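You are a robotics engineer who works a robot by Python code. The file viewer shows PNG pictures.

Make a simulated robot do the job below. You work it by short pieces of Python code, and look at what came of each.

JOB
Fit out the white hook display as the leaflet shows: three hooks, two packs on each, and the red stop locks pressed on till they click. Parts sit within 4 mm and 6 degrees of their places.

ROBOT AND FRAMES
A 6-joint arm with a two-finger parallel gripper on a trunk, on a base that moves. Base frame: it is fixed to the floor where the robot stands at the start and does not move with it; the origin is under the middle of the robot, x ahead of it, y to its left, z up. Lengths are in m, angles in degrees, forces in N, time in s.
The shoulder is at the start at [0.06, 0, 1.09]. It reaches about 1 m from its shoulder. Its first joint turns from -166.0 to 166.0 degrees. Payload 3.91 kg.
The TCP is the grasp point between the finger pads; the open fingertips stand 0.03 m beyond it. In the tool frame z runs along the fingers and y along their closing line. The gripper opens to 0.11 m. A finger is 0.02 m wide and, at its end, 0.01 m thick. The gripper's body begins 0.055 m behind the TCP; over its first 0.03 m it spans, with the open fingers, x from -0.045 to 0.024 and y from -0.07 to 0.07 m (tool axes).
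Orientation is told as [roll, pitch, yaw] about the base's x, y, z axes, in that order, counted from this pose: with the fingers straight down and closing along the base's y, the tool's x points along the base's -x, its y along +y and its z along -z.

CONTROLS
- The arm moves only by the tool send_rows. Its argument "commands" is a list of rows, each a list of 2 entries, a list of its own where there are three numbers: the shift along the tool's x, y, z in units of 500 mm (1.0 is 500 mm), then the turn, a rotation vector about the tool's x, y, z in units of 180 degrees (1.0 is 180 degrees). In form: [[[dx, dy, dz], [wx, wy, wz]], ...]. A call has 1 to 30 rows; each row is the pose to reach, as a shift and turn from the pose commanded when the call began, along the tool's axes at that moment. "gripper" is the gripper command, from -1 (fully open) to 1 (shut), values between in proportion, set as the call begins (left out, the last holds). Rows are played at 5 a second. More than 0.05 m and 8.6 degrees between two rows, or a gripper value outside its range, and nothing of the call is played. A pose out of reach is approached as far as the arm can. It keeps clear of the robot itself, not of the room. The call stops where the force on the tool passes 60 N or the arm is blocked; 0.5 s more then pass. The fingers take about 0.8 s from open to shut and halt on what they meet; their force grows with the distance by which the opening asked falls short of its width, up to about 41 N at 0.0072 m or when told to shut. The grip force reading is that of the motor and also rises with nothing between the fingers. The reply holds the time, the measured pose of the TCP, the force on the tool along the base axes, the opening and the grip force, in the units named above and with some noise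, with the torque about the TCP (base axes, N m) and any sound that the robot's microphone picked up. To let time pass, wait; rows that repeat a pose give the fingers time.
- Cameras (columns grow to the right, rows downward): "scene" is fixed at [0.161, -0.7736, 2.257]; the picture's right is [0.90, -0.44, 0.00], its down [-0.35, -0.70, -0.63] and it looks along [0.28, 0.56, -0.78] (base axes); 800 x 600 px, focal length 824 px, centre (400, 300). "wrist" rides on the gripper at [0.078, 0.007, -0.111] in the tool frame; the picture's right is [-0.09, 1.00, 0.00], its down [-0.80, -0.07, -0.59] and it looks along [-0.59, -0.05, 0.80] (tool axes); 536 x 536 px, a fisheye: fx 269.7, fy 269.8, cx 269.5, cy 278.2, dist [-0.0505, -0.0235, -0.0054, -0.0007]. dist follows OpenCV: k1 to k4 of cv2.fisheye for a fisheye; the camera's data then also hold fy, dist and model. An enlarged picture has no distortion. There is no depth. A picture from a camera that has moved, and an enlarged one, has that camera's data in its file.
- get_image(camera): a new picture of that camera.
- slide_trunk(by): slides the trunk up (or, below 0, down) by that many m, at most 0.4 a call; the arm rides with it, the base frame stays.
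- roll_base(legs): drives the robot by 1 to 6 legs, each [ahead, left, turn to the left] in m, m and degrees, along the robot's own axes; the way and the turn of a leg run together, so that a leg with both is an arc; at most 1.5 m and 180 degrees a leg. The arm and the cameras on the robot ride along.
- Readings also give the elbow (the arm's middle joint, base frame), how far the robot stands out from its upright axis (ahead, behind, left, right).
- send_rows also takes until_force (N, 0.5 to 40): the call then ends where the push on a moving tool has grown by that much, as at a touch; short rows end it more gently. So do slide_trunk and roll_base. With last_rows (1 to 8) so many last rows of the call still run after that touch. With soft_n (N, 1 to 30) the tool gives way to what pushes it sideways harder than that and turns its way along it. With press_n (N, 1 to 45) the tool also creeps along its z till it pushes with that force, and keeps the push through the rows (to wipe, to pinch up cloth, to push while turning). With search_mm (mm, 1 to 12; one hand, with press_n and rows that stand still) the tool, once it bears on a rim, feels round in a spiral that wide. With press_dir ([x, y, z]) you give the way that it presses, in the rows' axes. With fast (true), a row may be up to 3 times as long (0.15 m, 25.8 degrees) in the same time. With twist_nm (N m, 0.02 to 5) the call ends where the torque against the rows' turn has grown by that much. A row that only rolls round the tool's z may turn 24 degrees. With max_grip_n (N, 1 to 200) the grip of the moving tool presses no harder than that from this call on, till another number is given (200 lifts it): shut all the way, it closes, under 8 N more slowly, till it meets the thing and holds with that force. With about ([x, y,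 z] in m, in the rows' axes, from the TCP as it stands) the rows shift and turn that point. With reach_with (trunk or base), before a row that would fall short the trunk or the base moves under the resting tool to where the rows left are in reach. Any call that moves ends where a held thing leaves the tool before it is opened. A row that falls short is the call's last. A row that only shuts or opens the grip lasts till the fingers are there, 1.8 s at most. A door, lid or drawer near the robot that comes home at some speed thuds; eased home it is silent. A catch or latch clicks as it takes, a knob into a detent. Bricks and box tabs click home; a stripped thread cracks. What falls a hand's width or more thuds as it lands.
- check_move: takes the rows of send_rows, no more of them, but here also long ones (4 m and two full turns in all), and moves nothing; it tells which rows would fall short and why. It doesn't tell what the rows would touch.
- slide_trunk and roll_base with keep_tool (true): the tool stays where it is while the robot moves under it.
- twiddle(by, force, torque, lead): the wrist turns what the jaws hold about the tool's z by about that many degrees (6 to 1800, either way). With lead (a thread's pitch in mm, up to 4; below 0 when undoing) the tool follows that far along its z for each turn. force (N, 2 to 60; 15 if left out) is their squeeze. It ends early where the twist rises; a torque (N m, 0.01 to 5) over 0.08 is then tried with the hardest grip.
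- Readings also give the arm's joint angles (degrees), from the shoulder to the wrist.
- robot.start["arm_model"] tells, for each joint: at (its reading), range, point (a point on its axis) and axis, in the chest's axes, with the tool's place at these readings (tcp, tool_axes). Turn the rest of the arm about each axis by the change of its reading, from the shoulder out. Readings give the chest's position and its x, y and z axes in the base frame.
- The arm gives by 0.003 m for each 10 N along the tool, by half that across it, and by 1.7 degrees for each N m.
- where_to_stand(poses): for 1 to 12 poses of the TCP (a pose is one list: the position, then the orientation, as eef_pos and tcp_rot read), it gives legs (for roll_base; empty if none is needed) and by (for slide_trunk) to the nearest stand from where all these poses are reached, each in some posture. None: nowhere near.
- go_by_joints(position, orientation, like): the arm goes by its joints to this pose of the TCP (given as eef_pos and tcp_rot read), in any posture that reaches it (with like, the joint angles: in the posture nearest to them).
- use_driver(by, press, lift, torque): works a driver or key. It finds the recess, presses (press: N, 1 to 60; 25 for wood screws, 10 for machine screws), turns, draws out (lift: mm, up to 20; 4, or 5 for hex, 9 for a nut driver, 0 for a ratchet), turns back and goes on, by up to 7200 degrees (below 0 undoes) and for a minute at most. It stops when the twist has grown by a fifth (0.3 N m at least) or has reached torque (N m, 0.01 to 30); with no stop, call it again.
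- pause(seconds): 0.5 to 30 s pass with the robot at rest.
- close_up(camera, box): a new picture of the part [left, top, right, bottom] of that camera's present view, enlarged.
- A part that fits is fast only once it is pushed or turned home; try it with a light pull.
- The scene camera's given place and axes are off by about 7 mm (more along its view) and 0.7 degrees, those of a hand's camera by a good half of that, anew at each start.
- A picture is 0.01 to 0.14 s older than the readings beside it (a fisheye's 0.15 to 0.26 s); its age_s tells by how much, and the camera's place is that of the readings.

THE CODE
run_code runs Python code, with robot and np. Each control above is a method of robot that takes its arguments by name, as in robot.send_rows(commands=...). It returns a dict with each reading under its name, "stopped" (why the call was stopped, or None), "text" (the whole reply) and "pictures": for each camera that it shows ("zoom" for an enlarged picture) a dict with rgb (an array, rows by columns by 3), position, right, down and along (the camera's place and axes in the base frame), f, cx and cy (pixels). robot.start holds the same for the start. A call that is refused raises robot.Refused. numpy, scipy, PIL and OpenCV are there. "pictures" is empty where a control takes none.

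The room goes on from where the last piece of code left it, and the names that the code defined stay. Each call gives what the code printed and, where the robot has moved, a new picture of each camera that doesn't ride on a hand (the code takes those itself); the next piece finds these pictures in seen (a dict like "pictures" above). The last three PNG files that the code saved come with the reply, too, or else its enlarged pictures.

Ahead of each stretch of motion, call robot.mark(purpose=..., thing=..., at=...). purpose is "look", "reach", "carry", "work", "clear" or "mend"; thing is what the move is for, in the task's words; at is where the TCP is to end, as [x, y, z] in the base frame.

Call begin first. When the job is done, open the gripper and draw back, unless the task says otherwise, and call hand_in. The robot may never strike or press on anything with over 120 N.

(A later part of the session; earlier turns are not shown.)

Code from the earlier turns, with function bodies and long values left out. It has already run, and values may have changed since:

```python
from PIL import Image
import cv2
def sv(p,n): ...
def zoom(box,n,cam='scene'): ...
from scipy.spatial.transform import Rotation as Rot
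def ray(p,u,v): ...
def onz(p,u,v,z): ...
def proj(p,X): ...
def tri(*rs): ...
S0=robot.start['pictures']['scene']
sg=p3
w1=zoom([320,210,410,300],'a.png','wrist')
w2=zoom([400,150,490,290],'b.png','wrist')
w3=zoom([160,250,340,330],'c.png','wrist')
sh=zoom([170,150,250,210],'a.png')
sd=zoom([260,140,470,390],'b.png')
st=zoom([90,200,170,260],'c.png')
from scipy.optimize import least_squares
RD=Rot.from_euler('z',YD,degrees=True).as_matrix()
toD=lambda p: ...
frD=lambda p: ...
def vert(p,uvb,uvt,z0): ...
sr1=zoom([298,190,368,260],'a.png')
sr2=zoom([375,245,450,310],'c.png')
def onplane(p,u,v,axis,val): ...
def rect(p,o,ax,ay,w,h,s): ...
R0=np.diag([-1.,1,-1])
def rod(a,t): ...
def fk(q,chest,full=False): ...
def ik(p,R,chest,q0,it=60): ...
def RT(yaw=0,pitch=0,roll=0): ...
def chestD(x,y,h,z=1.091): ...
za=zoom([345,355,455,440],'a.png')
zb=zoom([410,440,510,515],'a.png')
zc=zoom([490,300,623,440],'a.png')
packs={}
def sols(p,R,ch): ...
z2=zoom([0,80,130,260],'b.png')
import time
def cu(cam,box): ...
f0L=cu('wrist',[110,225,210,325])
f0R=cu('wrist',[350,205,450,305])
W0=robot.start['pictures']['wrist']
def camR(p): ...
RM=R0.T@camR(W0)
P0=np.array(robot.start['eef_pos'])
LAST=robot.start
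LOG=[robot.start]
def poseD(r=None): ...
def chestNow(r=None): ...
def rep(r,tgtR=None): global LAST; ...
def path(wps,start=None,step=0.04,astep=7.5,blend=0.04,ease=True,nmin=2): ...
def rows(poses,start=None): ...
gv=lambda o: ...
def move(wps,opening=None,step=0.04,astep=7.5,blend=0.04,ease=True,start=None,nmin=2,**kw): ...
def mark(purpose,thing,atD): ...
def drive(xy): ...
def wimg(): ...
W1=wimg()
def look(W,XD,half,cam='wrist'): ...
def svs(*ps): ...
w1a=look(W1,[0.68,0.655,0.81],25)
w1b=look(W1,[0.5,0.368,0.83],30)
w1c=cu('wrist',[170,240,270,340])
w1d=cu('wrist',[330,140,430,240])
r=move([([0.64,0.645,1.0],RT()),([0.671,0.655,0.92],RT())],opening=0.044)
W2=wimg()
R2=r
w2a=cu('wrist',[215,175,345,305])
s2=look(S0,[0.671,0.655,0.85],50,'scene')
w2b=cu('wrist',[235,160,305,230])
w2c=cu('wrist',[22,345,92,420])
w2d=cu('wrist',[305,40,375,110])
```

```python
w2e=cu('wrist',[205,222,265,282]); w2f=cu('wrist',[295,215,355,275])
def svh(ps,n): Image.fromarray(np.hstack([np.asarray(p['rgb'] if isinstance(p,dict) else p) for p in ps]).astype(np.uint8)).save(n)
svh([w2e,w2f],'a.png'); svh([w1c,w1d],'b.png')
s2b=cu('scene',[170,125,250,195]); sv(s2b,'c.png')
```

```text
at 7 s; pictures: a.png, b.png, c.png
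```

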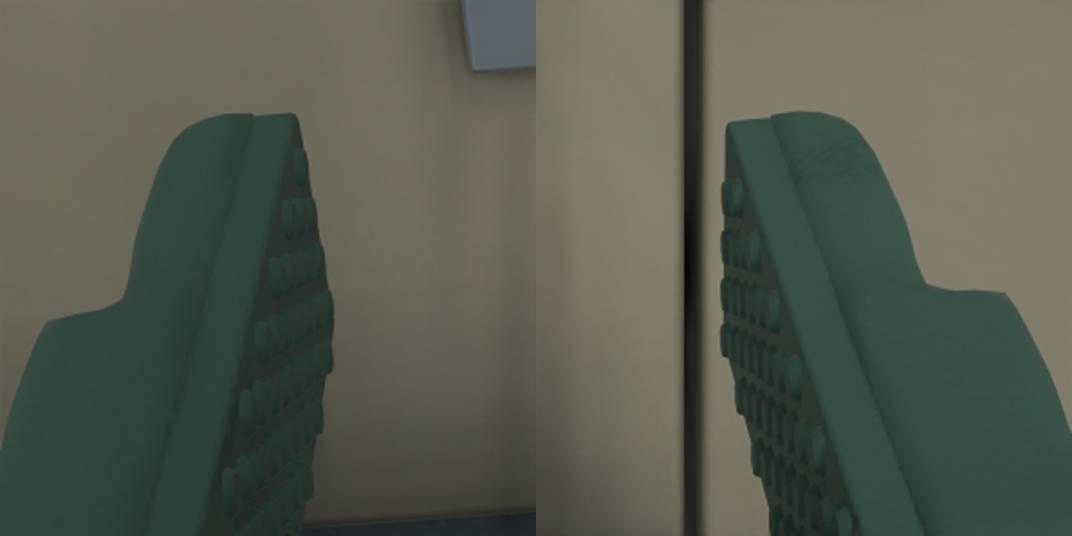

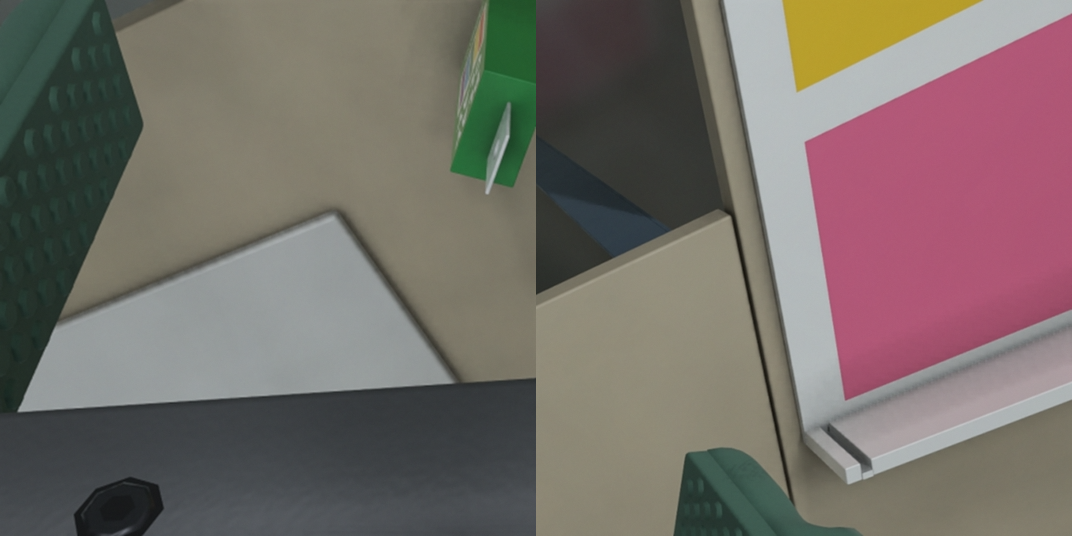

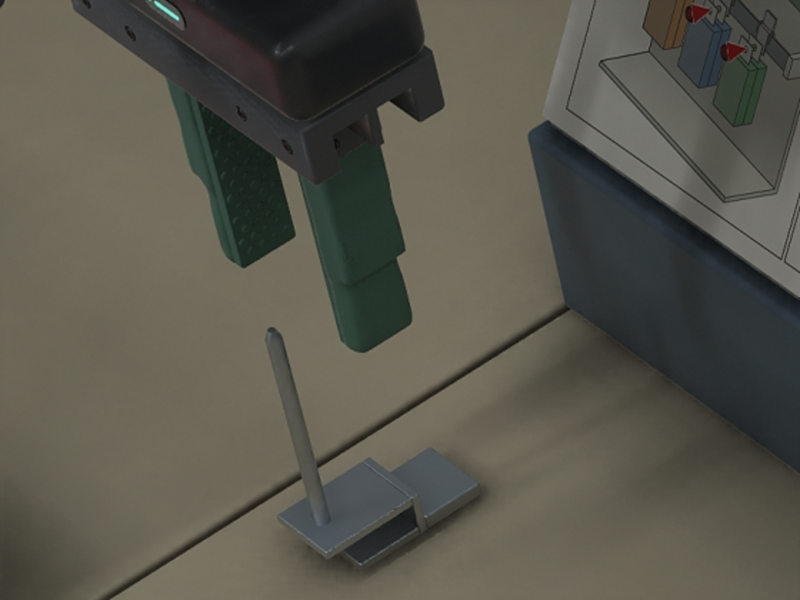

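```python
PAR={};PRI={};OBS=[];STOPS={}
def par(n,v,s): 
    v=np.atleast_1d(np.array(v,float)); PAR[n]=v.copy(); PRI[n]=(v.copy(),np.broadcast_to(np.array(s,float),v.shape).copy())
def rv(w):
    t=np.linalg.norm(w); return np.eye(3) if t<1e-12 else rod(w,t)
def Rz(a): a=np.radians(a);c,s=np.cos(a),np.sin(a);return np.array([[c,-s,0],[s,c,0],[0,0,1]])
dg=np.pi/180
par('sc',np.zeros(6),[.007,.007,.012,.7*dg,.7*dg,.7*dg]); par('wm',np.zeros(6),[.003,.003,.004,.4*dg,.4*dg,.4*dg])
par('fin',[0.01,0.0,0.03],[.0004,.0007,.0005]); par('zt',0.77,.02)
TM=np.array([0.0775,0.0067,-0.111])
def addstop(n,r,W):
    p,R=poseD(r); Rc=RD.T@camR(W); R2=Rc@RM.T; p2=toD(W['position'])-R2@TM
    Rm=Rot.from_matrix(np.array([R,R2])).mean().as_matrix()
    STOPS[n]=dict(p=(p+p2)/2,R=Rm,Rc=Rc,o=r['opening'],r=r,W=W); par('st'+n,np.zeros(6),[.0004]*3+[.08*dg]*3)
    print('stop',n,(p+p2)/2,np.round(Rot.from_matrix(Rm@R0).as_euler('yxz',degrees=True),2),'diff',(p-p2)*1000,np.round(Rot.from_matrix(R.T@R2).as_rotvec()/dg,2))
def tool(n,P=PAR):
    c=P.get('_c'); 
    if c is not None and n in c: return c[n]
    s=STOPS[n];d=P['st'+n]; out=(s['p']+d[:3],rv(d[3:])@s['R'])
    if c is not None: c[n]=out
    return out
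RS=RD.T@camR(S0); PS=toD(S0['position'])
def cam(n,P=PAR):
    c=P.get('_c'); k=('cam',n)
    if c is not None and k in c: return c[k]
    if n is None: d=P['sc']; out=(PS+RS@d[:3],RS@rv(d[3:]))
    else:
        p,R=tool(n,P); d=P['wm']; out=(p+R@(TM+RM@d[:3]),R@RM@rv(d[3:]))
    if c is not None: c[k]=out
    return out
def ldir(pic,n,u,v): return (RS if n is None else STOPS[n]['Rc']).T@toD(ray(pic,u,v)[1])
def cray(pic,n,u,v): o,R=cam(n); return o,R@ldir(pic,n,u,v)
def cproj(pic,n,X):
    o,R=cam(n); d=R.T@(np.array(X)-o); return proj(pic,np.array(pic['position'])+frD((RS if n is None else STOPS[n]['Rc'])@d))
def cplane(pic,n,u,v,ax,val): o,d=cray(pic,n,u,v); return o+d*(val-o[ax])/d[ax]
def obs(pic,n,fn,u,v,sig=1.5,tag=''):
    d=ldir(pic,n,u,v); s=max(sig*np.linalg.norm(ldir(pic,n,u+1,v)-d),0.0006 if n else 0.0002)
    e1=np.cross(d,[0,1,0]);e1/=np.linalg.norm(e1);OBS.append((n,fn,np.array([e1,np.cross(d,e1)])/s,tag+' %s %d,%d'%(n,u,v)))
EXTRA=[]
def resid(P):
    P['_c']={}; out=[]
    for n,fn,E,_ in OBS:
        o,R=cam(n,P); d=R.T@(fn(P)-o); out.append(E@d/np.linalg.norm(d))
    for f in EXTRA: out.append(np.atleast_1d(f(P)))
    del P['_c']; return out
COV={}
def solve(show=()):
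    keys=list(PAR); sz=np.cumsum([0]+[len(PAR[k]) for k in keys])
    m=np.concatenate([PRI[k][0] for k in keys]); s=np.concatenate([PRI[k][1] for k in keys])
    un=lambda x:{k:(m+s*x)[sz[i]:sz[i+1]] for i,k in enumerate(keys)}
    res=least_squares(lambda x:np.concatenate(resid(un(x))+[x]),(np.concatenate([PAR[k] for k in keys])-m)/s,loss='soft_l1',f_scale=2.0,x_scale='jac',max_nfev=25,diff_step=None,ftol=1e-5)
    PAR.update(un(res.x)); sd_=np.sqrt(np.diag(np.linalg.inv(res.jac.T@res.jac)))*s
    for i,k in enumerate(keys): COV[k]=sd_[sz[i]:sz[i+1]]
    rr=resid(PAR); print('cost',round(res.cost,1),'n',len(OBS),[(o[3],np.round(r,1).tolist()) for o,r in zip(OBS,rr) if np.linalg.norm(r)>3])
    for k in show: print(k,PAR[k],'+-',COV[k])
def fin(n,sx,sy):
    def f(P):
        p,R=tool(n,P);a=P['fin'];return p+R@np.array([sx*a[0],sy*(STOPS[n]['o']/2+a[1]),a[2]])
    return f
par('hk',[.008,.027,.049,.012,.0146,.004,.078,-0.002],[.002,.002,.002,.0003,.001,.001,.002,.002])
def hkl(k,P):
    a0,a1,a2,w,h,ht,L,ab=P['hk']
    return np.array({'A':(-a0,w,h),'B':(-a0,-w,h),'C':(a1,-w,h),'D':(a1,w,h),'t1':(a2,w,ht),'t2':(a2,-w,ht),'tip':(0,0,h+L),'base':(0,0,h),'bA':(-ab,w,0),'bB':(-ab,-w,0),'t1b':(a2,w,0),'t2b':(a2,-w,0)}[k])
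def hook(n,k): return lambda P:np.array([P[n][0],P[n][1],P['zt'][0]])+Rz(P[n][2])@hkl(k,P)
par('pk',[.015,.028,.09,.016,.118,.106],[.0005,.0005,.001,.001,.003,.003])
def pkl(k,P):
    d,w,h,tw,th,hh=P['pk']
    if k=='hole': return np.array([0,0,hh])
    if k[:3]=='tab': return np.array([0,tw*(1 if k[3]=='l' else -1),th])
    return np.array([-d if k[0]=='f' else d, w if k[2]=='l' else -w, h if k[1]=='t' else 0])
def pack(n,k): return lambda P:np.array([P[n][0],P[n][1],P['zt'][0]])+Rz(P[n][2])@pkl(k,P)
def free(n,init):
    if n not in PAR: par(n,init,.05)
    return lambda P:P[n]
addstop('0',robot.start,W0); addstop('1',LOG[1],W1); addstop('2',R2,W2)
for p,n,sx,sy,u,v in [(f0L,'0',1,-1,427,105),(f0L,'0',-1,-1,461,219),(f0R,'0',1,1,82,162),(f0R,'0',-1,1,68,268),(w2e,'2',1,-1,297,112),(w2f,'2',1,1,190,121)]: obs(p,n,fin(n,sx,sy),u,v,tag='fin')
obs(s2b,None,fin('2',1,1),245,268,tag='fin'); obs(s2b,None,fin('2',-1,1),296,236,tag='fin')
par('h1',[.671,.655,0],[.03,.03,5]); par('h2',[.85,-.2465,0],[.03,.03,5]); par('h3',[.823,-.303,0],[.03,.03,5])
for k,a,b in [('A',(357,73),(257,353)),('B',(152,93),(316,396)),('C',(186,384),(421,327)),('D',(374,366),(363,285)),('t1',(380,489),(436,272)),('t2',(209,503),(494,315)),('tip',(256,403),(251,134))]:
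    obs(w2b,'2',hook('h1',k),*a,tag=k); obs(sh,None,hook('h1',k),*b,tag=k)
obs(sh,None,hook('h1','bB'),356,417); obs(sh,None,hook('h1','t2b'),496,327); obs(w2,'0',hook('h1','tip'),218,473)
for n,L in [('h2',[('A',224,151),('B',261,178),('C',302,138),('t1',289,99),('t2',325,124),('tip',267,64)]),('h3',[('A',281,244),('B',319,272),('C',360,230),('t1',344,188),('t2',381,213),('tip',327,158)])]:
    for k,u,v in L: obs(zc,None,hook(n,k),u,v,tag=n+k)
for n,(c,a) in packs.items(): par(n,[c[0],c[1],a],[.03,.03,5])
for n,p,s,L in [('grA',sg,None,[('fbl',301,509),('fbr',523,498),('ftl',232,274),('ftr',462,264),('btl',243,183),('btr',471,173),('tabl',265,150),('tabr',398,144),('hole',340,183)]),
  ('grA',w1,'0',[('fbl',178,157),('fbr',127,251),('ftl',231,247),('ftr',170,346),('tabl',266,309),('tabr',229,367),('hole',238,324)]),
  ('grA',w1b,'1',[('fbl',243,122),('bbl',330,145),('ftl',233,262),('btl',330,288),('ftr',183,412),('btr',277,436),('tabl',268,360),('tabr',237,445)]),
  ('blA',za,None,[('ftl',219,355),('ftr',331,215),('btl',131,305),('btr',245,167),('fbl',226,519),('bbl',144,469),('fbr',336,382),('tabl',194,246),('tabr',262,168)]),
  ('orA',za,None,[('ftl',461,193),('ftr',656,225),('btr',673,140),('btl',481,109),('fbl',462,360),('fbr',649,391),('tabl',512,103),('tabr',625,120)]),
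  ('orB',zb,None,[('ftl',326,311),('ftr',543,222),('btr',487,118),('btl',272,205),('fbl',314,482),('fbr',520,398),('bbl',259,381),('tabl',349,180),('tabr',476,131),('hole',412,184)]),
  ('grB',zc,None,[('ftl',370,224),('ftr',414,317),('btr',473,303),('btl',427,210),('fbr',390,419),('bbr',445,406),('fbl',345,328)]),
  ('blB',zc,None,[('ftl',483,383),('ftr',578,455),('btr',619,419),('btl',523,347),('fbl',454,485),('fbr',546,556),('tabl',532,348),('tabr',589,390)])]:
    for k,u,v in L: obs(p,s,pack(n,k),u,v,tag=n+k)
for n,L in [('pinkN',[(st,None,39,293),(w2,'0',262,156),(w1d,'1',269,142)]),('pinkF',[(z2,None,497,383),(w2,'0',249,323),(w1d,'1',309,401)]),('post',[(s2,None,168,370),(w2,'0',264,375),(w1d,'1',313,484),(w2d,'2',216,348)]),
   ('leaf',[(sh,None,596,108),(w2,'0',194,496),(w2a,'2',386,440)])]:
    f=free(n,tri(*[cray(*l) for l in L])[0])
    for p,s,u,v in L: obs(p,s,f,u,v,tag=n)
EXTRA.append(lambda P:[(P['leaf'][2]-P['zt'][0])/.001,(P['pinkN'][2]-P['pinkF'][2])/.0003])
solve(['sc','wm','fin','zt','hk','pk','h1','h2','h3']+list(packs)); print(tool('2')[0])
```

```text
stop 0 [0.1823 0.2818 1.274 ] [  0.   0. -21.] diff [ 0.1217  0.596  -0.3   ] [ 0.  0. -0.]
stop 1 [0.2739 0.4935 1.2741] [ -0.11  -0.   -21.03] diff [-1.3473  0.2037  0.2441] [-0.2  -0.02  0.07]
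stop 2 [0.6719 0.6538 0.9209] [-0.19  0.16 -0.28] diff [1.6814 0.5306 0.884 ] [-0.12  0.02 -0.05]
cost 36.4 n 116 []
sc [ 0.0052  0.0017 -0.0076  0.0044 -0.0096  0.0006] +- [0.0031 0.0028 0.0042 0.0015 0.0015 0.0017]
wm [-0.0039  0.0019 -0.0002  0.0082 -0.0055  0.0045] +- [0.0002 0.0005 0.0007 0.002  0.0013 0.0013]
fin [0.0096 0.0007 0.0301] +- [0.0001 0.0001 0.0005]
zt [0.8006] +- [0.0009]
hk [ 0.0077  0.0268  0.0478  0.0118  0.0141  0.0043  0.0757 -0.0021] +- [0.0003 0.0003 0.0004 0.0001 0.0004 0.0005 0.0006 0.0006]
pk [0.0146 0.0276 0.0888 0.0158 0.116  0.1034] +- [0.0001 0.0001 0.0004 0.0001 0.0005 0.0006]
h1 [ 0.6519  0.6498 -0.3505] +- [0.0005 0.0004 0.1906]
h2 [ 0.8274 -0.2442 -0.3112] +- [0.0019 0.0017 0.7476]
h3 [ 0.801  -0.3004  0.9927] +- [0.002  0.0018 0.7325]
blA [ 0.4763 -0.1451 98.7849] +- [0.0017 0.0012 0.3498]
orA [ 0.563  -0.1931 31.8421] +- [0.0017 0.0013 0.3871]
orB [ 0.4653 -0.3731 66.5323] +- [0.0021 0.0016 0.3   ]
grB [  0.7821  -0.3694 -31.2942] +- [0.0022 0.0018 0.5614]
blB [ 0.7598 -0.4581 -3.0728] +- [0.0023 0.002  0.5882]
grA [ 0.4832  0.3639 46.2867] +- [0.0008 0.0005 0.2602]
[0.672  0.6537 0.9208]
at 7 s; pictures: none, as the robot has not moved
```

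```python
h=PAR['h1']; tg=np.array([h[0]+0.001,h[1],0.870])
mark('reach','hook',tg)
r=move([(tg+[0,0,0.025],RT(h[2])),(tg,RT(h[2]))],opening=0.036,start=tool('2'),step=0.02,blend=0.015)
W3=wimg(); addstop('3',r,W3)
def lookc(n,X,half):
    if n is None:
        u=cproj(S0,None,X); hx=half*4/3; return cu('scene',[u[0]-hx,u[1]-half,u[0]+hx,u[1]+half])
    u=np.clip(cproj(STOPS[n]['W'],n,X),half,536-half); return cu('wrist',[u[0]-half,u[1]-half,u[0]+half,u[1]+half])
def draw(pic,n,pts,lines=(),col=(255,0,255)):
    im=np.ascontiguousarray(np.asarray(pic['rgb']).astype(np.uint8)).copy()
    q=lambda X:tuple(int(round(x*16)) for x in np.clip(cproj(pic,n,X)-0.5,-5000,5000))
    for X in pts: cv2.circle(im,q(X),5*16,col,1,cv2.LINE_AA,4)
    for a,b in lines: cv2.line(im,q(a),q(b),col,1,cv2.LINE_AA,4)
    return im
w3a=cu('wrist',[225,195,335,305]); w3b=lookc('3',PAR['post'],35); s3=lookc(None,tg+[0,0,-0.03],35)
w3c=cu('wrist',[250,270,310,330])
svh([w3a,w3c],'a.png'); sv(w3b,'b.png'); sv(s3,'c.png')
print([(k,cproj(w3a,'3',hook('h1',k)(PAR)).round(1)) for k in ['A','B','C','D','t1','t2','tip']],cproj(w3c,'3',hook('h1','tip')(PAR)),cproj(w3b,'3',PAR['post']))
```

```text
t 7.9 posD [0.6512 0.651  0.8688] pitch/roll/yaw [-0.   0.1  0. ] F [-0.4  0.3  0.4] T [-0.01 -0.02 -0.02] open 0.0366 0.0 q [-68.8, 69.1, 0.0, 49.0, 0.0, 61.7, 47.8] stopped None
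  >> ["joints allow a turn about the tool's z of: [120.0, -220.0]"]
stop 3 [0.6507 0.6505 0.8694] [-0.06  0.13  0.02] diff [ 0.985   0.9723 -1.2332] [-0.06 -0.11 -0.04]
[('A', array([326.4, 108.8])), ('B', array([161.1, 122.6])), ('C', array([185.9, 326.6])), ('D', array([334.4, 315.5])), ('t1', array([334.1, 388.6])), ('t2', array([199.4, 398.2])), ('tip', array([262.3, 503.4]))] [264.3518 256.2158] [202.9623 356.2474]
at 8 s; pictures: scene, a.png, b.png, c.png
```

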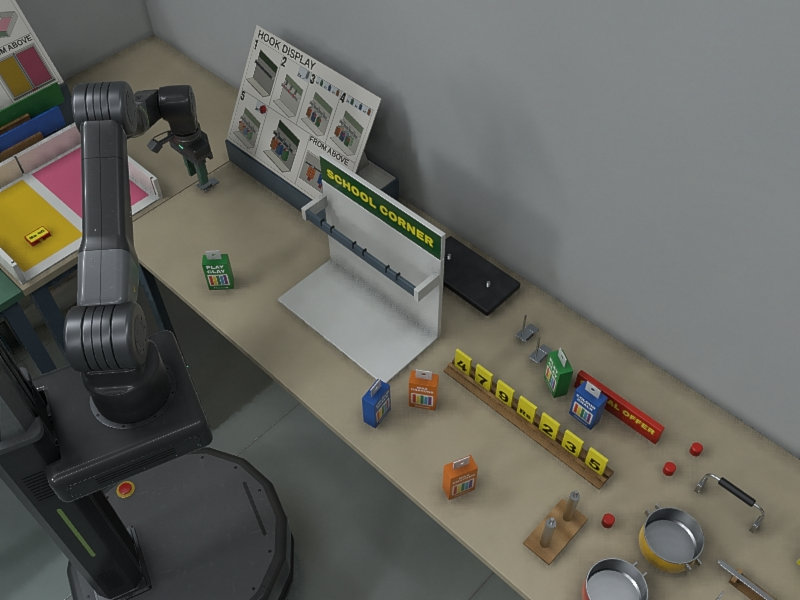

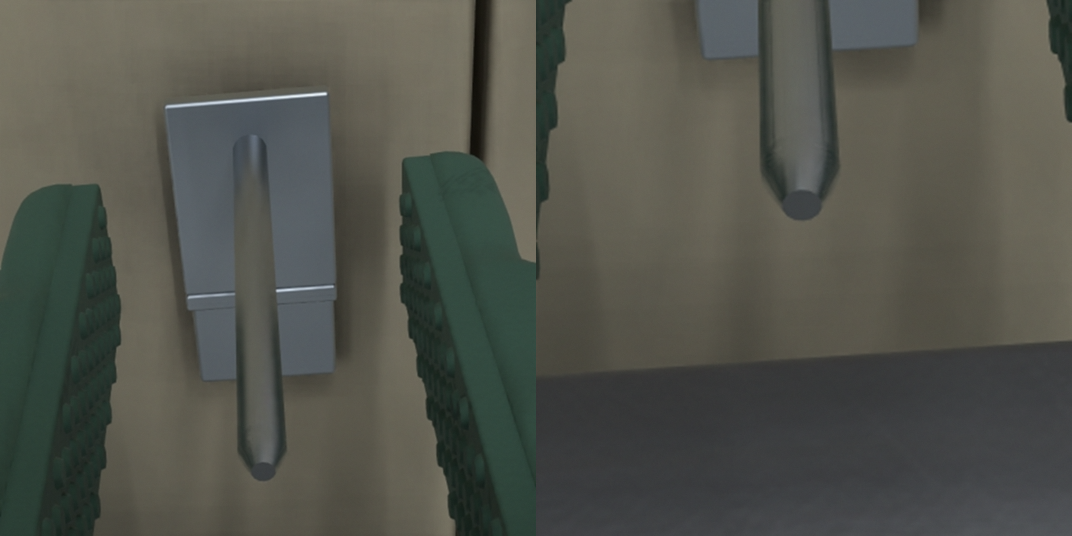

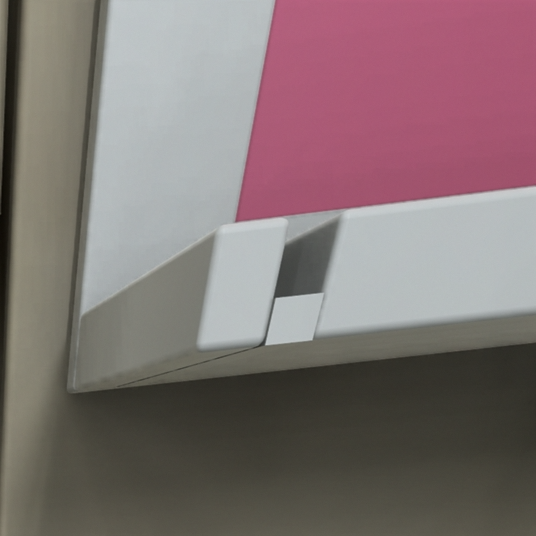

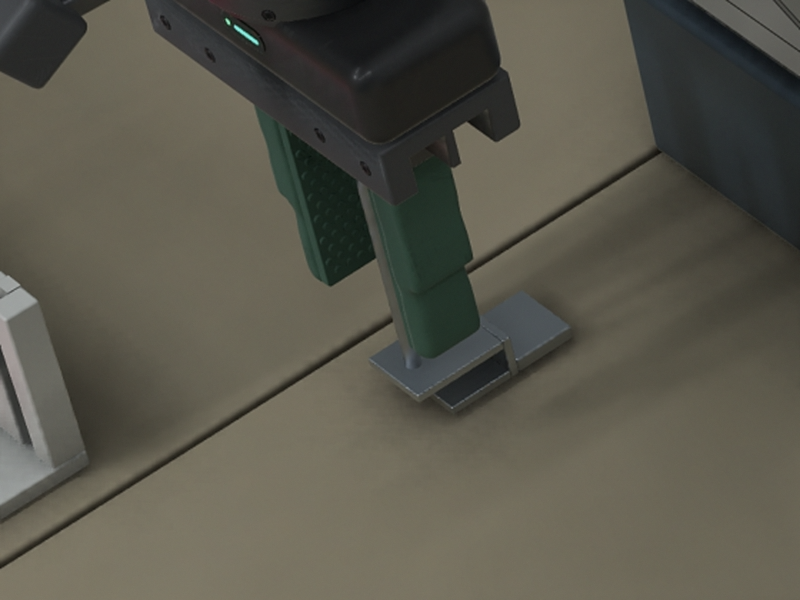

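```python
for k,u,v in [('A',327,92),('B',165,106),('C',188,310),('D',336,298),('t1',334,372),('t2',202,380)]: obs(w3a,'3',hook('h1',k),u,v,tag=k)
obs(w3c,'3',hook('h1','tip'),266,205,tag='tip'); obs(w3b,'3',free('post',0),196,350,2.5,tag='post')
obs(w3a,'3',fin('3',1,-1),100,184); obs(w3a,'3',fin('3',1,1),402,157); obs(s3,None,fin('3',1,1),330,286)
for n,L in [('trayc',[(s2,None,202,487),(w2d,'2',152,411),(w3b,'3',68,394)]),('slot',[(w2d,'2',297,307),(w3b,'3',323,293)]),('slot2',[(w2d,'2',262,344),(w3b,'3',266,345)])]:
    f=free(n,tri(*[cray(*l) for l in L])[0])
    for p,s,u,v in L: obs(p,s,f,u,v,tag=n)
for n in '0123': PRI['st'+n][1][:3]=0.0006
solve(['sc','wm','fin','zt','hk','pk','h1','st2','st3'])
p,R=tool('3'); print(R.T@(hook('h1','base')(PAR)-p),R.T@(hook('h1','tip')(PAR)-p))
print(W3['age_s'],w3a['age_s'],w3c['age_s'],W3['position'],w3c['position'],W2['position'],w2b['position'])
r=robot.get_image(camera='wrist'); print(r['text'],r['taken'],r['pictures']['wrist']['position'])
w3d=cu('wrist',[250,270,310,330]); svh([w3c,w3d],'a.png')
```

```text
cost 49.6 n 134 []
sc [ 0.0068  0.0015 -0.0076  0.0038 -0.0105  0.0005] +- [0.0032 0.0028 0.0042 0.0015 0.0015 0.0017]
wm [-0.0037  0.0022 -0.0006  0.0097 -0.0065  0.0039] +- [0.0002 0.0005 0.0007 0.002  0.0013 0.0012]
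fin [0.0096 0.0007 0.0301] +- [0.0001 0.0001 0.0005]
zt [0.7993] +- [0.0012]
hk [ 0.0079  0.0266  0.0477  0.0118  0.0141  0.0041  0.0755 -0.002 ] +- [0.0003 0.0003 0.0004 0.0001 0.0004 0.0005 0.0005 0.0005]
pk [0.0146 0.0276 0.089  0.0158 0.1163 0.1036] +- [0.0001 0.0001 0.0004 0.0001 0.0005 0.0006]
h1 [ 0.6515  0.65   -0.3598] +- [0.0006 0.0004 0.1599]
st2 [-0.0003  0.0001 -0.0016  0.0001  0.0002 -0.0004] +- [0.0005 0.0004 0.0008 0.0012 0.0012 0.0013]
st3 [ 0.0006 -0.0002  0.0018 -0.0006 -0.0002  0.0003] +- [0.0005 0.0004 0.0008 0.0012 0.0013 0.0013]
[-0.0001 -0.0003  0.0578] [-0.0002 -0.0002 -0.0177]
0.185 0.185 0.185 [0.2993 0.8179 0.9809] [0.2993 0.8179 0.9809] [0.3173 0.8289 1.0312] [0.3173 0.8289 1.0312]
taken  [0.2993 0.8179 0.9809]
at 8 s; pictures: a.png
```

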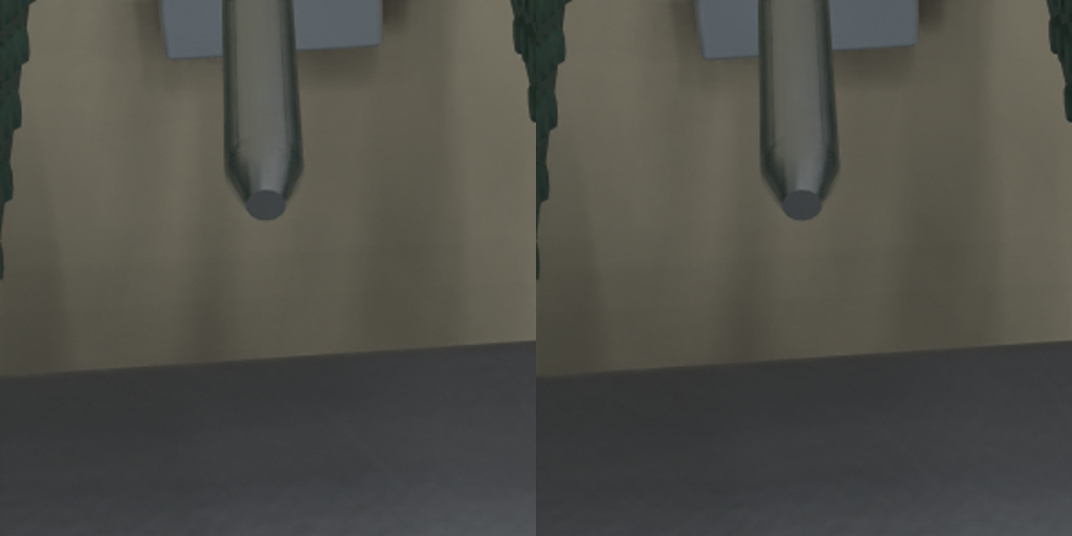

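```python
time.sleep(0.6); w3d=cu('wrist',[250,270,310,330]); print(w3d['position'],w3d['age_s'])
r=rep(robot.pause(seconds=0.5)); w3e=cu('wrist',[250,270,310,330]); print(w3e['position'],w3e['age_s']); svh([w3d,w3e],'a.png')
```

```text
[0.2993 0.8179 0.9809] 0.185
t 8.4 posD [0.6513 0.651  0.8689] pitch/roll/yaw [-0.   0.1  0. ] F [0.  0.  0.3] T [-0.02 -0.02  0.02] open 0.0366 0.1 q [-68.8, 69.1, 0.0, 49.0, 0.0, 61.7, 47.8] stopped None
  >> ['mean force: [-0.42, -0.32, 0.01]']
[0.2993 0.8179 0.981 ] 0.162
at 8 s; pictures: scene, a.png
```

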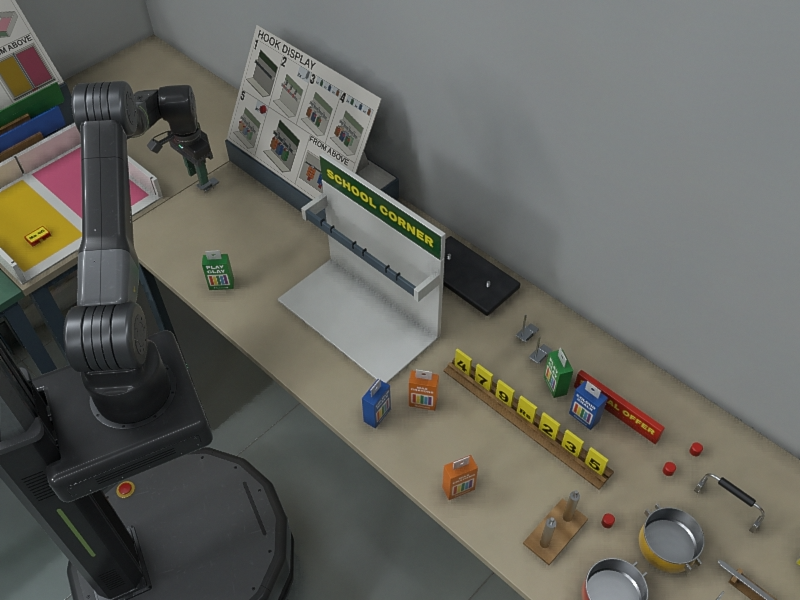

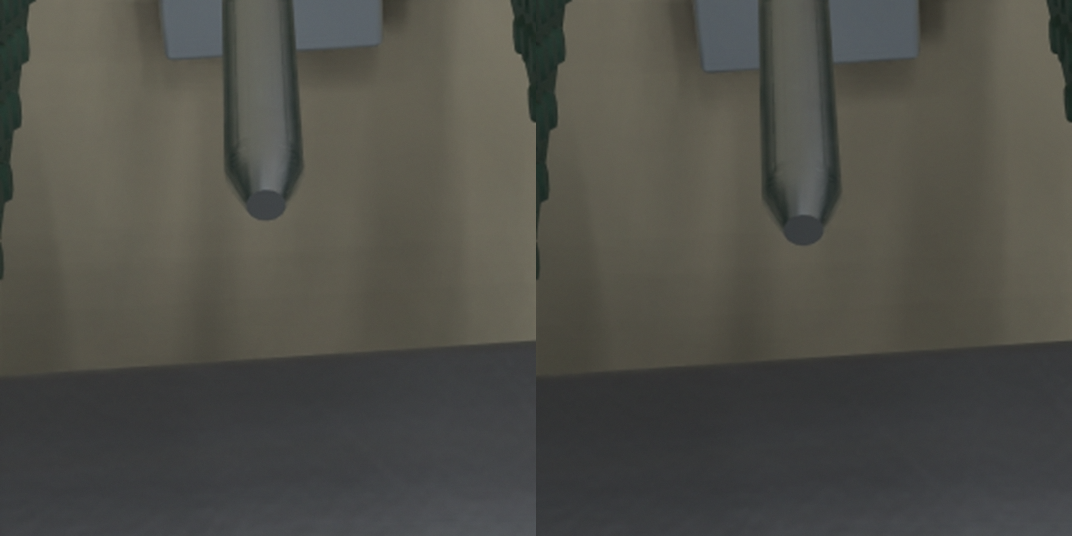

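```python
W3b=wimg(); addstop('3b',LAST,W3b)
w3f=cu('wrist',[225,195,335,305]); w3g=lookc('3b',PAR['post'],35); s3b=lookc(None,tg+[0,0,-0.03],35)
ZR=[[[0,0,0],[0,0,0]]]
r=rep(robot.send_rows(commands=ZR,gripper=1.0))
W4=wimg(); addstop('4',r,W4); w4=cu('wrist',[225,195,335,305]); s4=lookc(None,tg+[0,0,-0.03],35)
svh([w3f,w3g],'a.png'); sv(w4,'b.png'); svh([s3b,s4],'c.png')
```

```text
stop 3b [0.6508 0.6505 0.8695] [-0.06  0.14  0.01] diff [ 0.997   1.0432 -1.2486] [-0.08 -0.12 -0.03]
t 9.1 posD [0.6514 0.651  0.8689] pitch/roll/yaw [ 0.  0. -0.] F [-0.8 -0.3  0.8] T [ 0.02 -0.02 -0.01] open 0.0037 40.6 q [-68.8, 69.2, 0.0, 48.9, 0.0, 61.8, 47.8] stopped None
  >> ['mean force: [-0.1, -0.16, -0.43]', "joints allow a turn about the tool's z of: [120.0, -220.0]"]
stop 4 [0.6509 0.6505 0.8695] [-0.04  0.07  0.02] diff [ 1.016   0.9283 -1.2892] [-0.14 -0.08 -0.03]
at 9 s; pictures: scene, a.png, b.png, c.png
```

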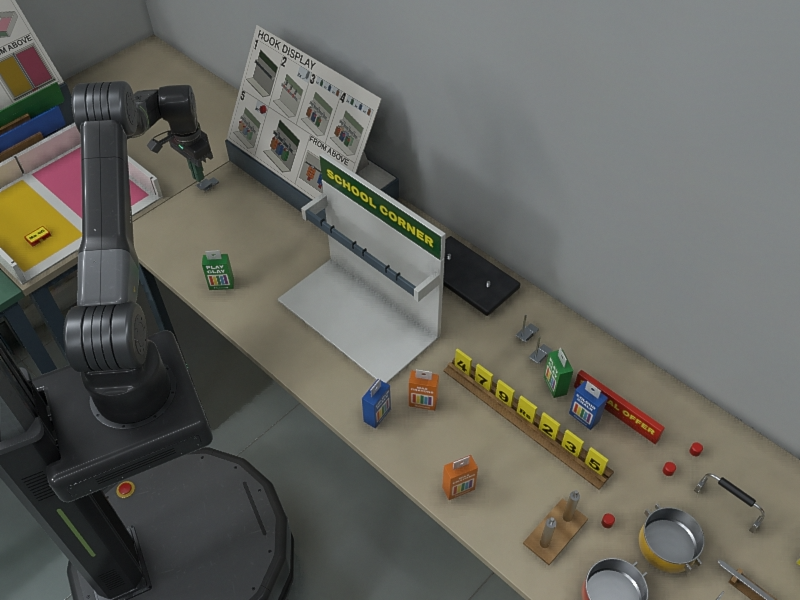

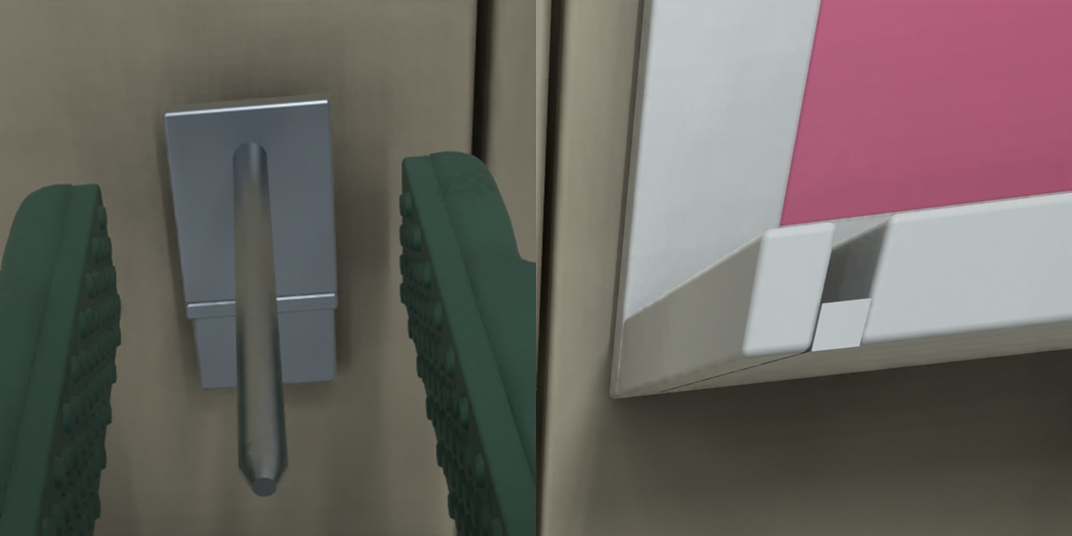

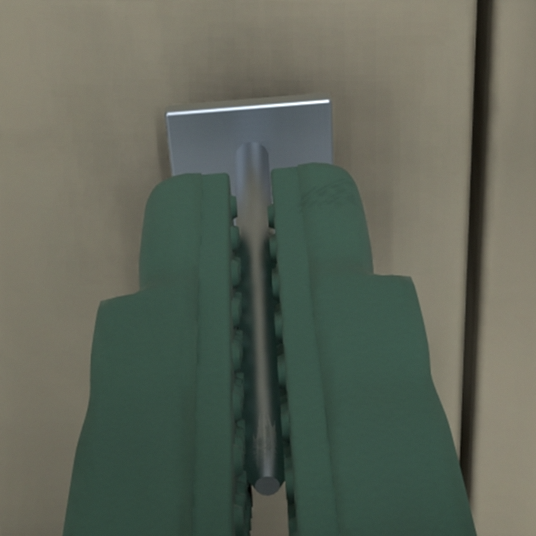

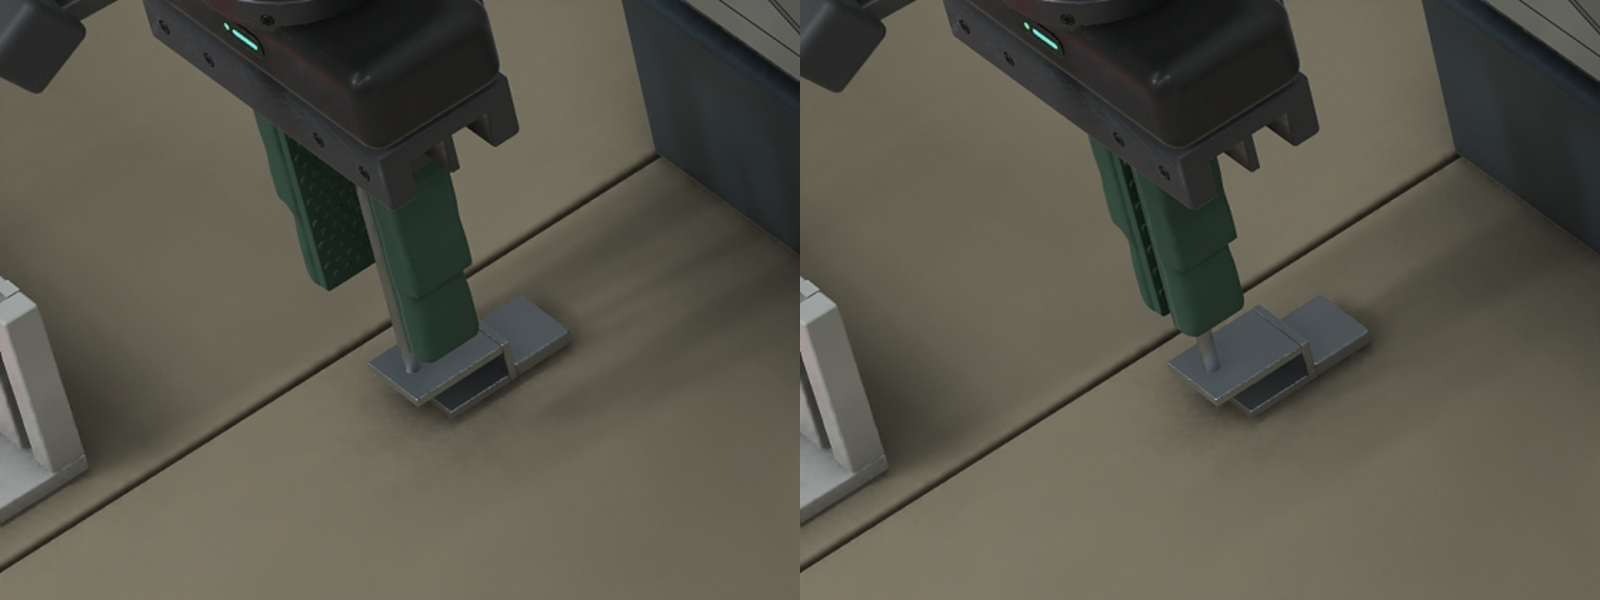

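```python
OBS[:]=[o for o in OBS if o[3]!=' None 330,286']
PRI['st3'][0][2]=0.0018; PRI['st3'][1][:3]=0.003; PRI['st2'][1][2]=0.0012; PRI['st1'][1][:2]=0.0012
for k,u,v in [('A',328,99),('B',165,114),('C',188,319),('D',337,306),('t1',335,380),('t2',202,389),('tip',264,487)]: obs(w3f,'3b',hook('h1',k),u,v,tag=k)
for k,u,v in [('post',207,357),('trayc',75,399),('slot',335,298),('slot2',276,351)]: obs(w3g,'3b',free(k,0),u,v,2,tag=k)
obs(s3b,None,fin('3b',1,1),329,291); obs(w4,'4',fin('4',1,-1),230,173); obs(w4,'4',fin('4',1,1),271,169)
par('disp',[0.65,0.07,0],[.03,.03,3]); par('dd',[-0.11,0.06,0.17,0.006,0.214,-0.005,0.216,0.095,0.015,0.012,0.03],[.01,.01,.003,.002,.01,.002,.01,.003,.001,.001,.003])
def dl(k,P):
    aF,aW,W,hb,hB,aB,hR,pit,rb,bw,bh=P['dd']
    if k[:3]=='rib': i=int(k[3])-1; return np.array([0,(1-i//2)*pit+(rb if i%2==0 else -rb),hR])
    if k[0]=='b': return np.array([aF if k[1]=='F' else aW, W if k[2]=='L' else -W,hb])
    s=1 if k[0]=='L' else -1
    return np.array([aW if k[1]=='w' else aB, s*(W if k[3]=='o' else W-bw), hB if k[2]=='t' else hB-bh])
def dW(l,P=PAR): return np.array([P['disp'][0],P['disp'][1],P['zt'][0]])+Rz(P['disp'][2])@np.array(l)
def disp(k): return lambda P:dW(dl(k,P),P)
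for p,s,k,u,v in [(sd,None,'bFL',191,383),(w3,'0','bFL',459,228),(w1c,'1','bFL',335,213),(sr1,None,'bBL',382,590),(sd,None,'bBR',575,472),(sr1,None,'Lwto',316,27),(sr1,None,'Lwti',348,50),(sr1,None,'Lwbi',355,137),(sr2,None,'Rwti',615,243),(sr2,None,'Rwto',653,271),(sr2,None,'Rwbo',650,362),
  (sr1,None,'Lfto',129,155),(sr1,None,'Lfti',161,179),(sr1,None,'Lfbi',172,266),(sr2,None,'Rfti',415,405),(sr2,None,'Rfto',454,435),(sr2,None,'Rfbo',453,528),
  (sr1,None,'rib1',309,255),(sr1,None,'rib2',393,315),(sr1,None,'rib3',581,450),(sr1,None,'rib4',668,512),(sr2,None,'rib5',168,195),(sr2,None,'rib6',267,266)]: obs(p,s,disp(k),u,v,2,tag=k)
solve(['sc','wm','fin','zt','hk','h1','disp','dd','st2','st3b'])
p,R=tool('3b'); HB=R.T@(hook('h1','base')(PAR)-p); HR=R.T@Rz(PAR['h1'][2]); print(HB,HR)
chB=chestD(0.135,-0.35,-21,1.091)
qa=sols([0.52,0.11,1.10],RT(),chB); qb=sols([0.565,0.165,1.04],RT(0,-90),chB); print(qa,qb)
```

```text
cost 49.4 n 170 []
sc [ 0.0079  0.0017 -0.0074  0.0038 -0.0111  0.001 ] +- [0.0032 0.0027 0.004  0.0014 0.0015 0.0017]
wm [-0.0037  0.0021 -0.0004  0.0095 -0.0064  0.0039] +- [0.0002 0.0004 0.0006 0.0019 0.0012 0.0012]
fin [0.0096 0.0007 0.0301] +- [0.0001 0.0001 0.0005]
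zt [0.7992] +- [0.0008]
hk [ 0.0078  0.0267  0.0477  0.0118  0.0141  0.0042  0.0756 -0.002 ] +- [0.0003 0.0003 0.0004 0.0001 0.0004 0.0004 0.0005 0.0005]
h1 [ 0.6516  0.6501 -0.3434] +- [0.0005 0.0003 0.1427]
disp [ 0.6471  0.0622 -0.5091] +- [0.0013 0.001  0.1228]
dd [-0.1106  0.058   0.1699  0.006   0.2195 -0.0054  0.2222  0.0951  0.0149  0.0114  0.031 ] +- [0.0012 0.0004 0.0004 0.001  0.001  0.0003 0.0011 0.0003 0.0002 0.0003 0.0005]
st2 [-0.0002  0.0002 -0.0015  0.0002  0.0004 -0.0005] +- [0.0004 0.0003 0.0005 0.0012 0.0012 0.0012]
st3b [ 0.0001 -0.0002  0.0001 -0.0004 -0.      0.0002] +- [0.0003 0.0003 0.0004 0.0012 0.0012 0.0011]
[-0.0006 -0.0004  0.0563] [[-1.     -0.0064 -0.0011]
 [-0.0064  1.      0.002 ]
 [ 0.0011  0.002  -1.    ]]
[array([-83.146 ,  41.2474,   0.    ,  63.9634,  -0.0327,  74.8254,  62.1545])] [array([ -91.7049,   62.2842,    0.    ,   84.9026, -106.3998,   79.694 ,  148.6296]), array([-94.731 ,  59.9827,   0.    ,  67.6027,  79.8969, -77.1817, -51.3276])]
at 9 s; pictures: none, as the robot has not moved
```

```python
def box(c,h,yaw=0): return (np.array(c,float),np.array(h,float),Rz(yaw))
def env():
    zt=PAR['zt'][0]; y=PAR['disp'][2]
    E={'table':box([0.70,-0.4,zt-0.02],[0.295,1.1,0.02]),'wall':box([1.05,0,1.2],[0.05,2,1.2]),'panel':box(dW([0.064,0,0.167]),[0.007,0.17,0.167],y),'rail':box(dW([0.026,0,0.205]),[0.033,0.17,0.017],y),
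       'leaflet':box([0.86,0.53,0.97],[0.09,0.16,0.17]),'cards':box([0.675,-0.37,zt+0.038],[0.006,0.2,0.038]),'red':box([0.815,-0.50,zt+0.025],[0.01,0.102,0.025]),
       'post1':box([0.495,-0.56,zt+0.055],[0.01,0.01,0.055]),'post2':box([0.56,-0.56,zt+0.055],[0.01,0.01,0.055]),'pot':box([0.64,-0.73,zt+0.03],[0.055,0.065,0.03]),'pot2':box([0.50,-0.71,zt+0.03],[0.065,0.055,0.03]),'tray':box([0.40,0.87,zt+0.035],[0.16,0.17,0.035])}
    for n in ONTABLE:
        if n in packs:
            E[n]=box([*PAR[n][:2],zt+0.045],[0.015,0.028,0.045],PAR[n][2]); E[n+'tab']=box([*PAR[n][:2],zt+0.103],[0.001,0.016,0.014],PAR[n][2])
        elif n[0]=='h': E[n]=box([*PAR[n][:2],zt+0.045],[0.003,0.003,0.045])
    E.update(ADDED); return E
ONTABLE=set(packs)|{'h2','h3'}; ADDED={}
def grid(x,y,z,n=(3,5,3)): return np.array([[a,b,c] for a in np.linspace(*x,n[0]) for b in np.linspace(*y,n[1]) for c in np.linspace(*z,n[2])])
def handpts(o):
    return {'body':grid((-.045,.024),(-.07,.07),(-.11,-.055),(5,11,4)),'cam':grid((.068,.112),(-.018,.03),(-.15,-.10)),
     'fing':np.vstack([grid((-.01,.01),(s*o/2,s*(o/2+.01)),(0.005,.03),(2,2,4)) for s in(1,-1)]+[grid((-.012,.012),(s*o/2,s*(o/2+.016)),(-.055,.005),(2,2,6)) for s in(1,-1)])}
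def clear(poses,o,held=None,qs=None,ch=None,skip=(),thr=0.04):
    E=env(); H=handpts(o); best={}
    if held is not None: H['held']=held
    for i,(p,R) in enumerate(poses):
        S={k:(p+v@R.T,0) for k,v in H.items()}; S['wrist']=(p+np.outer([-.13,-.17,-.205],R[:,2]),0.05)
        if qs is not None:
            _,_,pts,axs=fk(qs[i],ch,True); e=pts[3]+axs[3]*((pts[4]-pts[3])@axs[3]); S['fore']=(np.array([pts[3],(pts[3]+e)/2,e]),0.06)
        for k,(X,rad) in S.items():
            for n,(c,h,Rb) in E.items():
                if n in skip or (k,n) in skip: continue
                d=np.linalg.norm(np.maximum(np.abs((X-c)@Rb)-h,0),axis=1).min()-rad
                if d<best.get((k,n),(thr,))[0]: best[(k,n)]=(round(float(d),4),i)
    print('clear',len(poses),sorted(best.items(),key=lambda x:x[1])[:7])
    return min([v[0] for v in best.values()]+[thr])
def jpath(qa,qb,ch,n=21):
    qs=[np.array(qa)+(np.array(qb)-np.array(qa))*t for t in np.linspace(0,1,n)]; return [fk(q,ch) for q in qs],qs
def track(poses,q0=None,ch=None):
    q=np.array(LAST['joint angles'] if q0 is None else q0); ch=ch or chestNow(); qs=[];es=[];dq=0
    for p,R in poses:
        q2,e=ik(p,R,ch,q); dq=max(dq,np.abs(q2-q).max()); q=q2; qs.append(q); es.append(e)
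    print('track end',np.round(q),'maxerr',round(max(es),4),'max dq',round(dq,1),'min|j6|',round(min(abs(x[5]) for x in qs),1)); return qs
heldhook=grid((-.05,.008),(-.012,.012),(.056,.071))
ps,qs=jpath(qa[0],qb[1],chB); clear(ps,0.004,heldhook,qs,chB); print(np.array([p for p,_ in ps])[::2])
wp=[([0.651,0.65,0.93],RT()),([0.45,0.66,1.12],RT())]
ps=path(wp); qs=track(ps); clear(ps,0.004,heldhook,qs,chestNow())
```

```text
clear 21 [(('held', 'rail'), (0.0118, 20)), (('fing', 'rail'), (0.0367, 18))]
[[0.52   0.11   1.1   ]
 [0.5099 0.1721 1.0771]
 [0.5037 0.2278 1.0665]
 [0.5044 0.2728 1.0651]
 [0.513  0.304  1.0685]
 [0.5283 0.319  1.0726]
 [0.5471 0.3168 1.0741]
 [0.565  0.2976 1.0709]
 [0.5768 0.2634 1.063 ]
 [0.578  0.2176 1.0518]
 [0.565  0.165  1.04  ]]
track end [-85.  37.   0.  68.  -0.  75.  64.] maxerr 0.0 max dq 4.0 min|j6| 63.0
clear 11 [(('held', 'table'), (0.0134, 0))]
at 9 s; pictures: none, as the robot has not moved
```

```python
ps,qs=jpath(qa[0],qb[1],chB); Rm=ps[6][1]; print(Rot.from_matrix(Rm@R0).as_euler('yxz',degrees=True))
wp=[([0.651,0.65,0.915],RT()),([0.44,0.68,1.09],Rm)]
ps=path(wp); qs=track(ps); clear(ps,0.004,heldhook,qs,chestNow()); print(robot.check_move(commands=rows(ps))['text'])
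qb2,_=ik(np.array([0.55,0.157,1.045]),RT(-0.5,-90),chB,qb[1])
ps,qs=jpath(qs[-1],qb2,chB); clear(ps,0.004,heldhook,qs,chB); print(np.array([p for p,_ in ps])[::2])
```

```text
[-23.0437  36.5507  28.3066]
track end [-80.  29.   0.  89.  37.  27.  10.] maxerr 0.0 max dq 7.5 min|j6| 27.1
clear 10 [(('held', 'table'), (0.0144, 0))]
every row is in reach
clear 21 [(('held', 'rail'), (0.0219, 19))]
[[0.4835 0.1164 1.0925]
 [0.5011 0.1506 1.093 ]
 [0.5186 0.1777 1.0936]
 [0.5352 0.1975 1.0934]
 [0.5502 0.2099 1.0918]
 [0.5624 0.2151 1.0883]
 [0.5709 0.2135 1.0827]
 [0.5746 0.2059 1.0752]
 [0.5728 0.1932 1.0661]
 [0.5647 0.1764 1.0558]
 [0.55   0.157  1.045 ]]
at 9 s; pictures: scene
```

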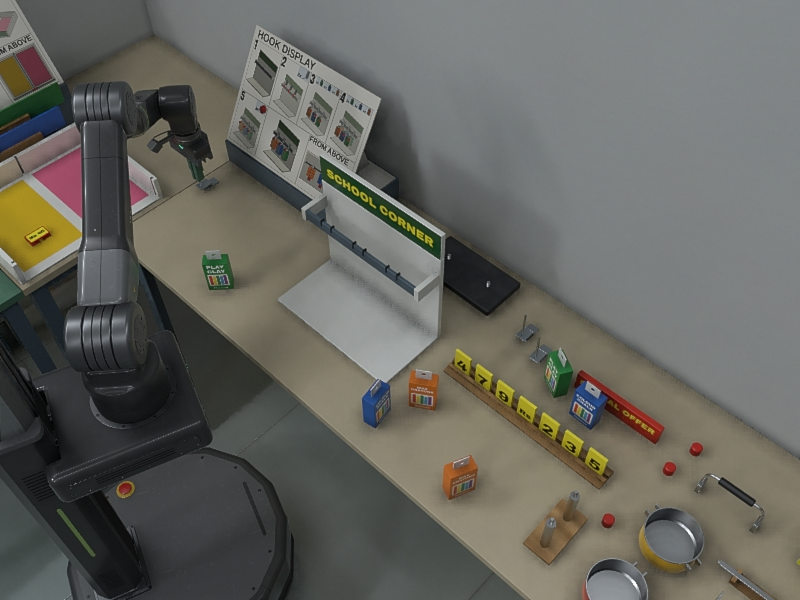

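```python
mark('carry','hook',[0.584,0.157,0.993])
r=move([([0.651,0.65,0.925],RT()),([0.44,0.69,1.09],Rm)],step=0.035,astep=7)
r=drive([0.135,-0.35]); print(toD([*r['robot x, y, heading'][:2],0]),r['robot x, y, heading'][2],chestNow()[0])
W5=wimg(); addstop('5',r,W5); sv(W5,'a.png')
def gj_plan(p,R,qseed,o,held=None,skip=()):
    ch=chestNow(); q,e=ik(np.array(p,float),R,ch,qseed,100); ps,qs=jpath(LAST['joint angles'],q,ch,31); print('q',np.round(q),round(e,4))
    c=clear(ps,o,held,qs,ch,skip); print(np.round([p for p,_ in ps][::5],3).tolist()); return q,c
def gj(p,R,q):
    e=Rot.from_matrix(RD@R@R0).as_euler('xyz',degrees=True)
    return rep(robot.go_by_joints(position=[float(x) for x in frD(p)],orientation=[float(x) for x in e],like=[float(x) for x in q]))
q,c=gj_plan([0.555,0.157,1.045],RT(-0.5,-90),qb[1],0.004,heldhook)
```

```text
t 12.3 posD [0.4408 0.6903 1.0918] pitch/roll/yaw [-22.48  36.51  27.63] F [ 0.7  0.4 -0.4] T [ 0.01 -0.   -0.03] open 0.0037 41.2 q [-80.3, 30.2, 0.0, 87.1, 35.5, 27.4, 12.4] stopped None
  >> ["joints allow a turn about the tool's z of: [160.0, -180.0]"]
t 15.6 posD [0.4922 0.1275 1.0905] pitch/roll/yaw [-22.72  36.46  27.58] F [-1.   0.2 -0.6] T [-0.03  0.    0.  ] open 0.0037 41.1 q [-80.2, 30.4, 0.0, 87.0, 35.5, 27.5, 12.4] stopped None
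[ 0.1403 -0.3465  0.    ] -0.4 [ 0.1382 -0.3481  1.0901]
stop 5 [0.4914 0.1278 1.0903] [-22.73  36.54  27.61] diff [ 1.6175 -0.5555  0.4281] [-0.16  0.03  0.01]
q [-96.  58.   0.  70.  81. -78. -51.] 0.0
clear 31 [(('held', 'rail'), (0.0198, 29))]
[[0.492, 0.127, 1.09], [0.519, 0.179, 1.091], [0.545, 0.211, 1.091], [0.567, 0.222, 1.087], [0.578, 0.214, 1.077], [0.576, 0.19, 1.062], [0.555, 0.157, 1.045]]
at 16 s; pictures: scene, a.png
```

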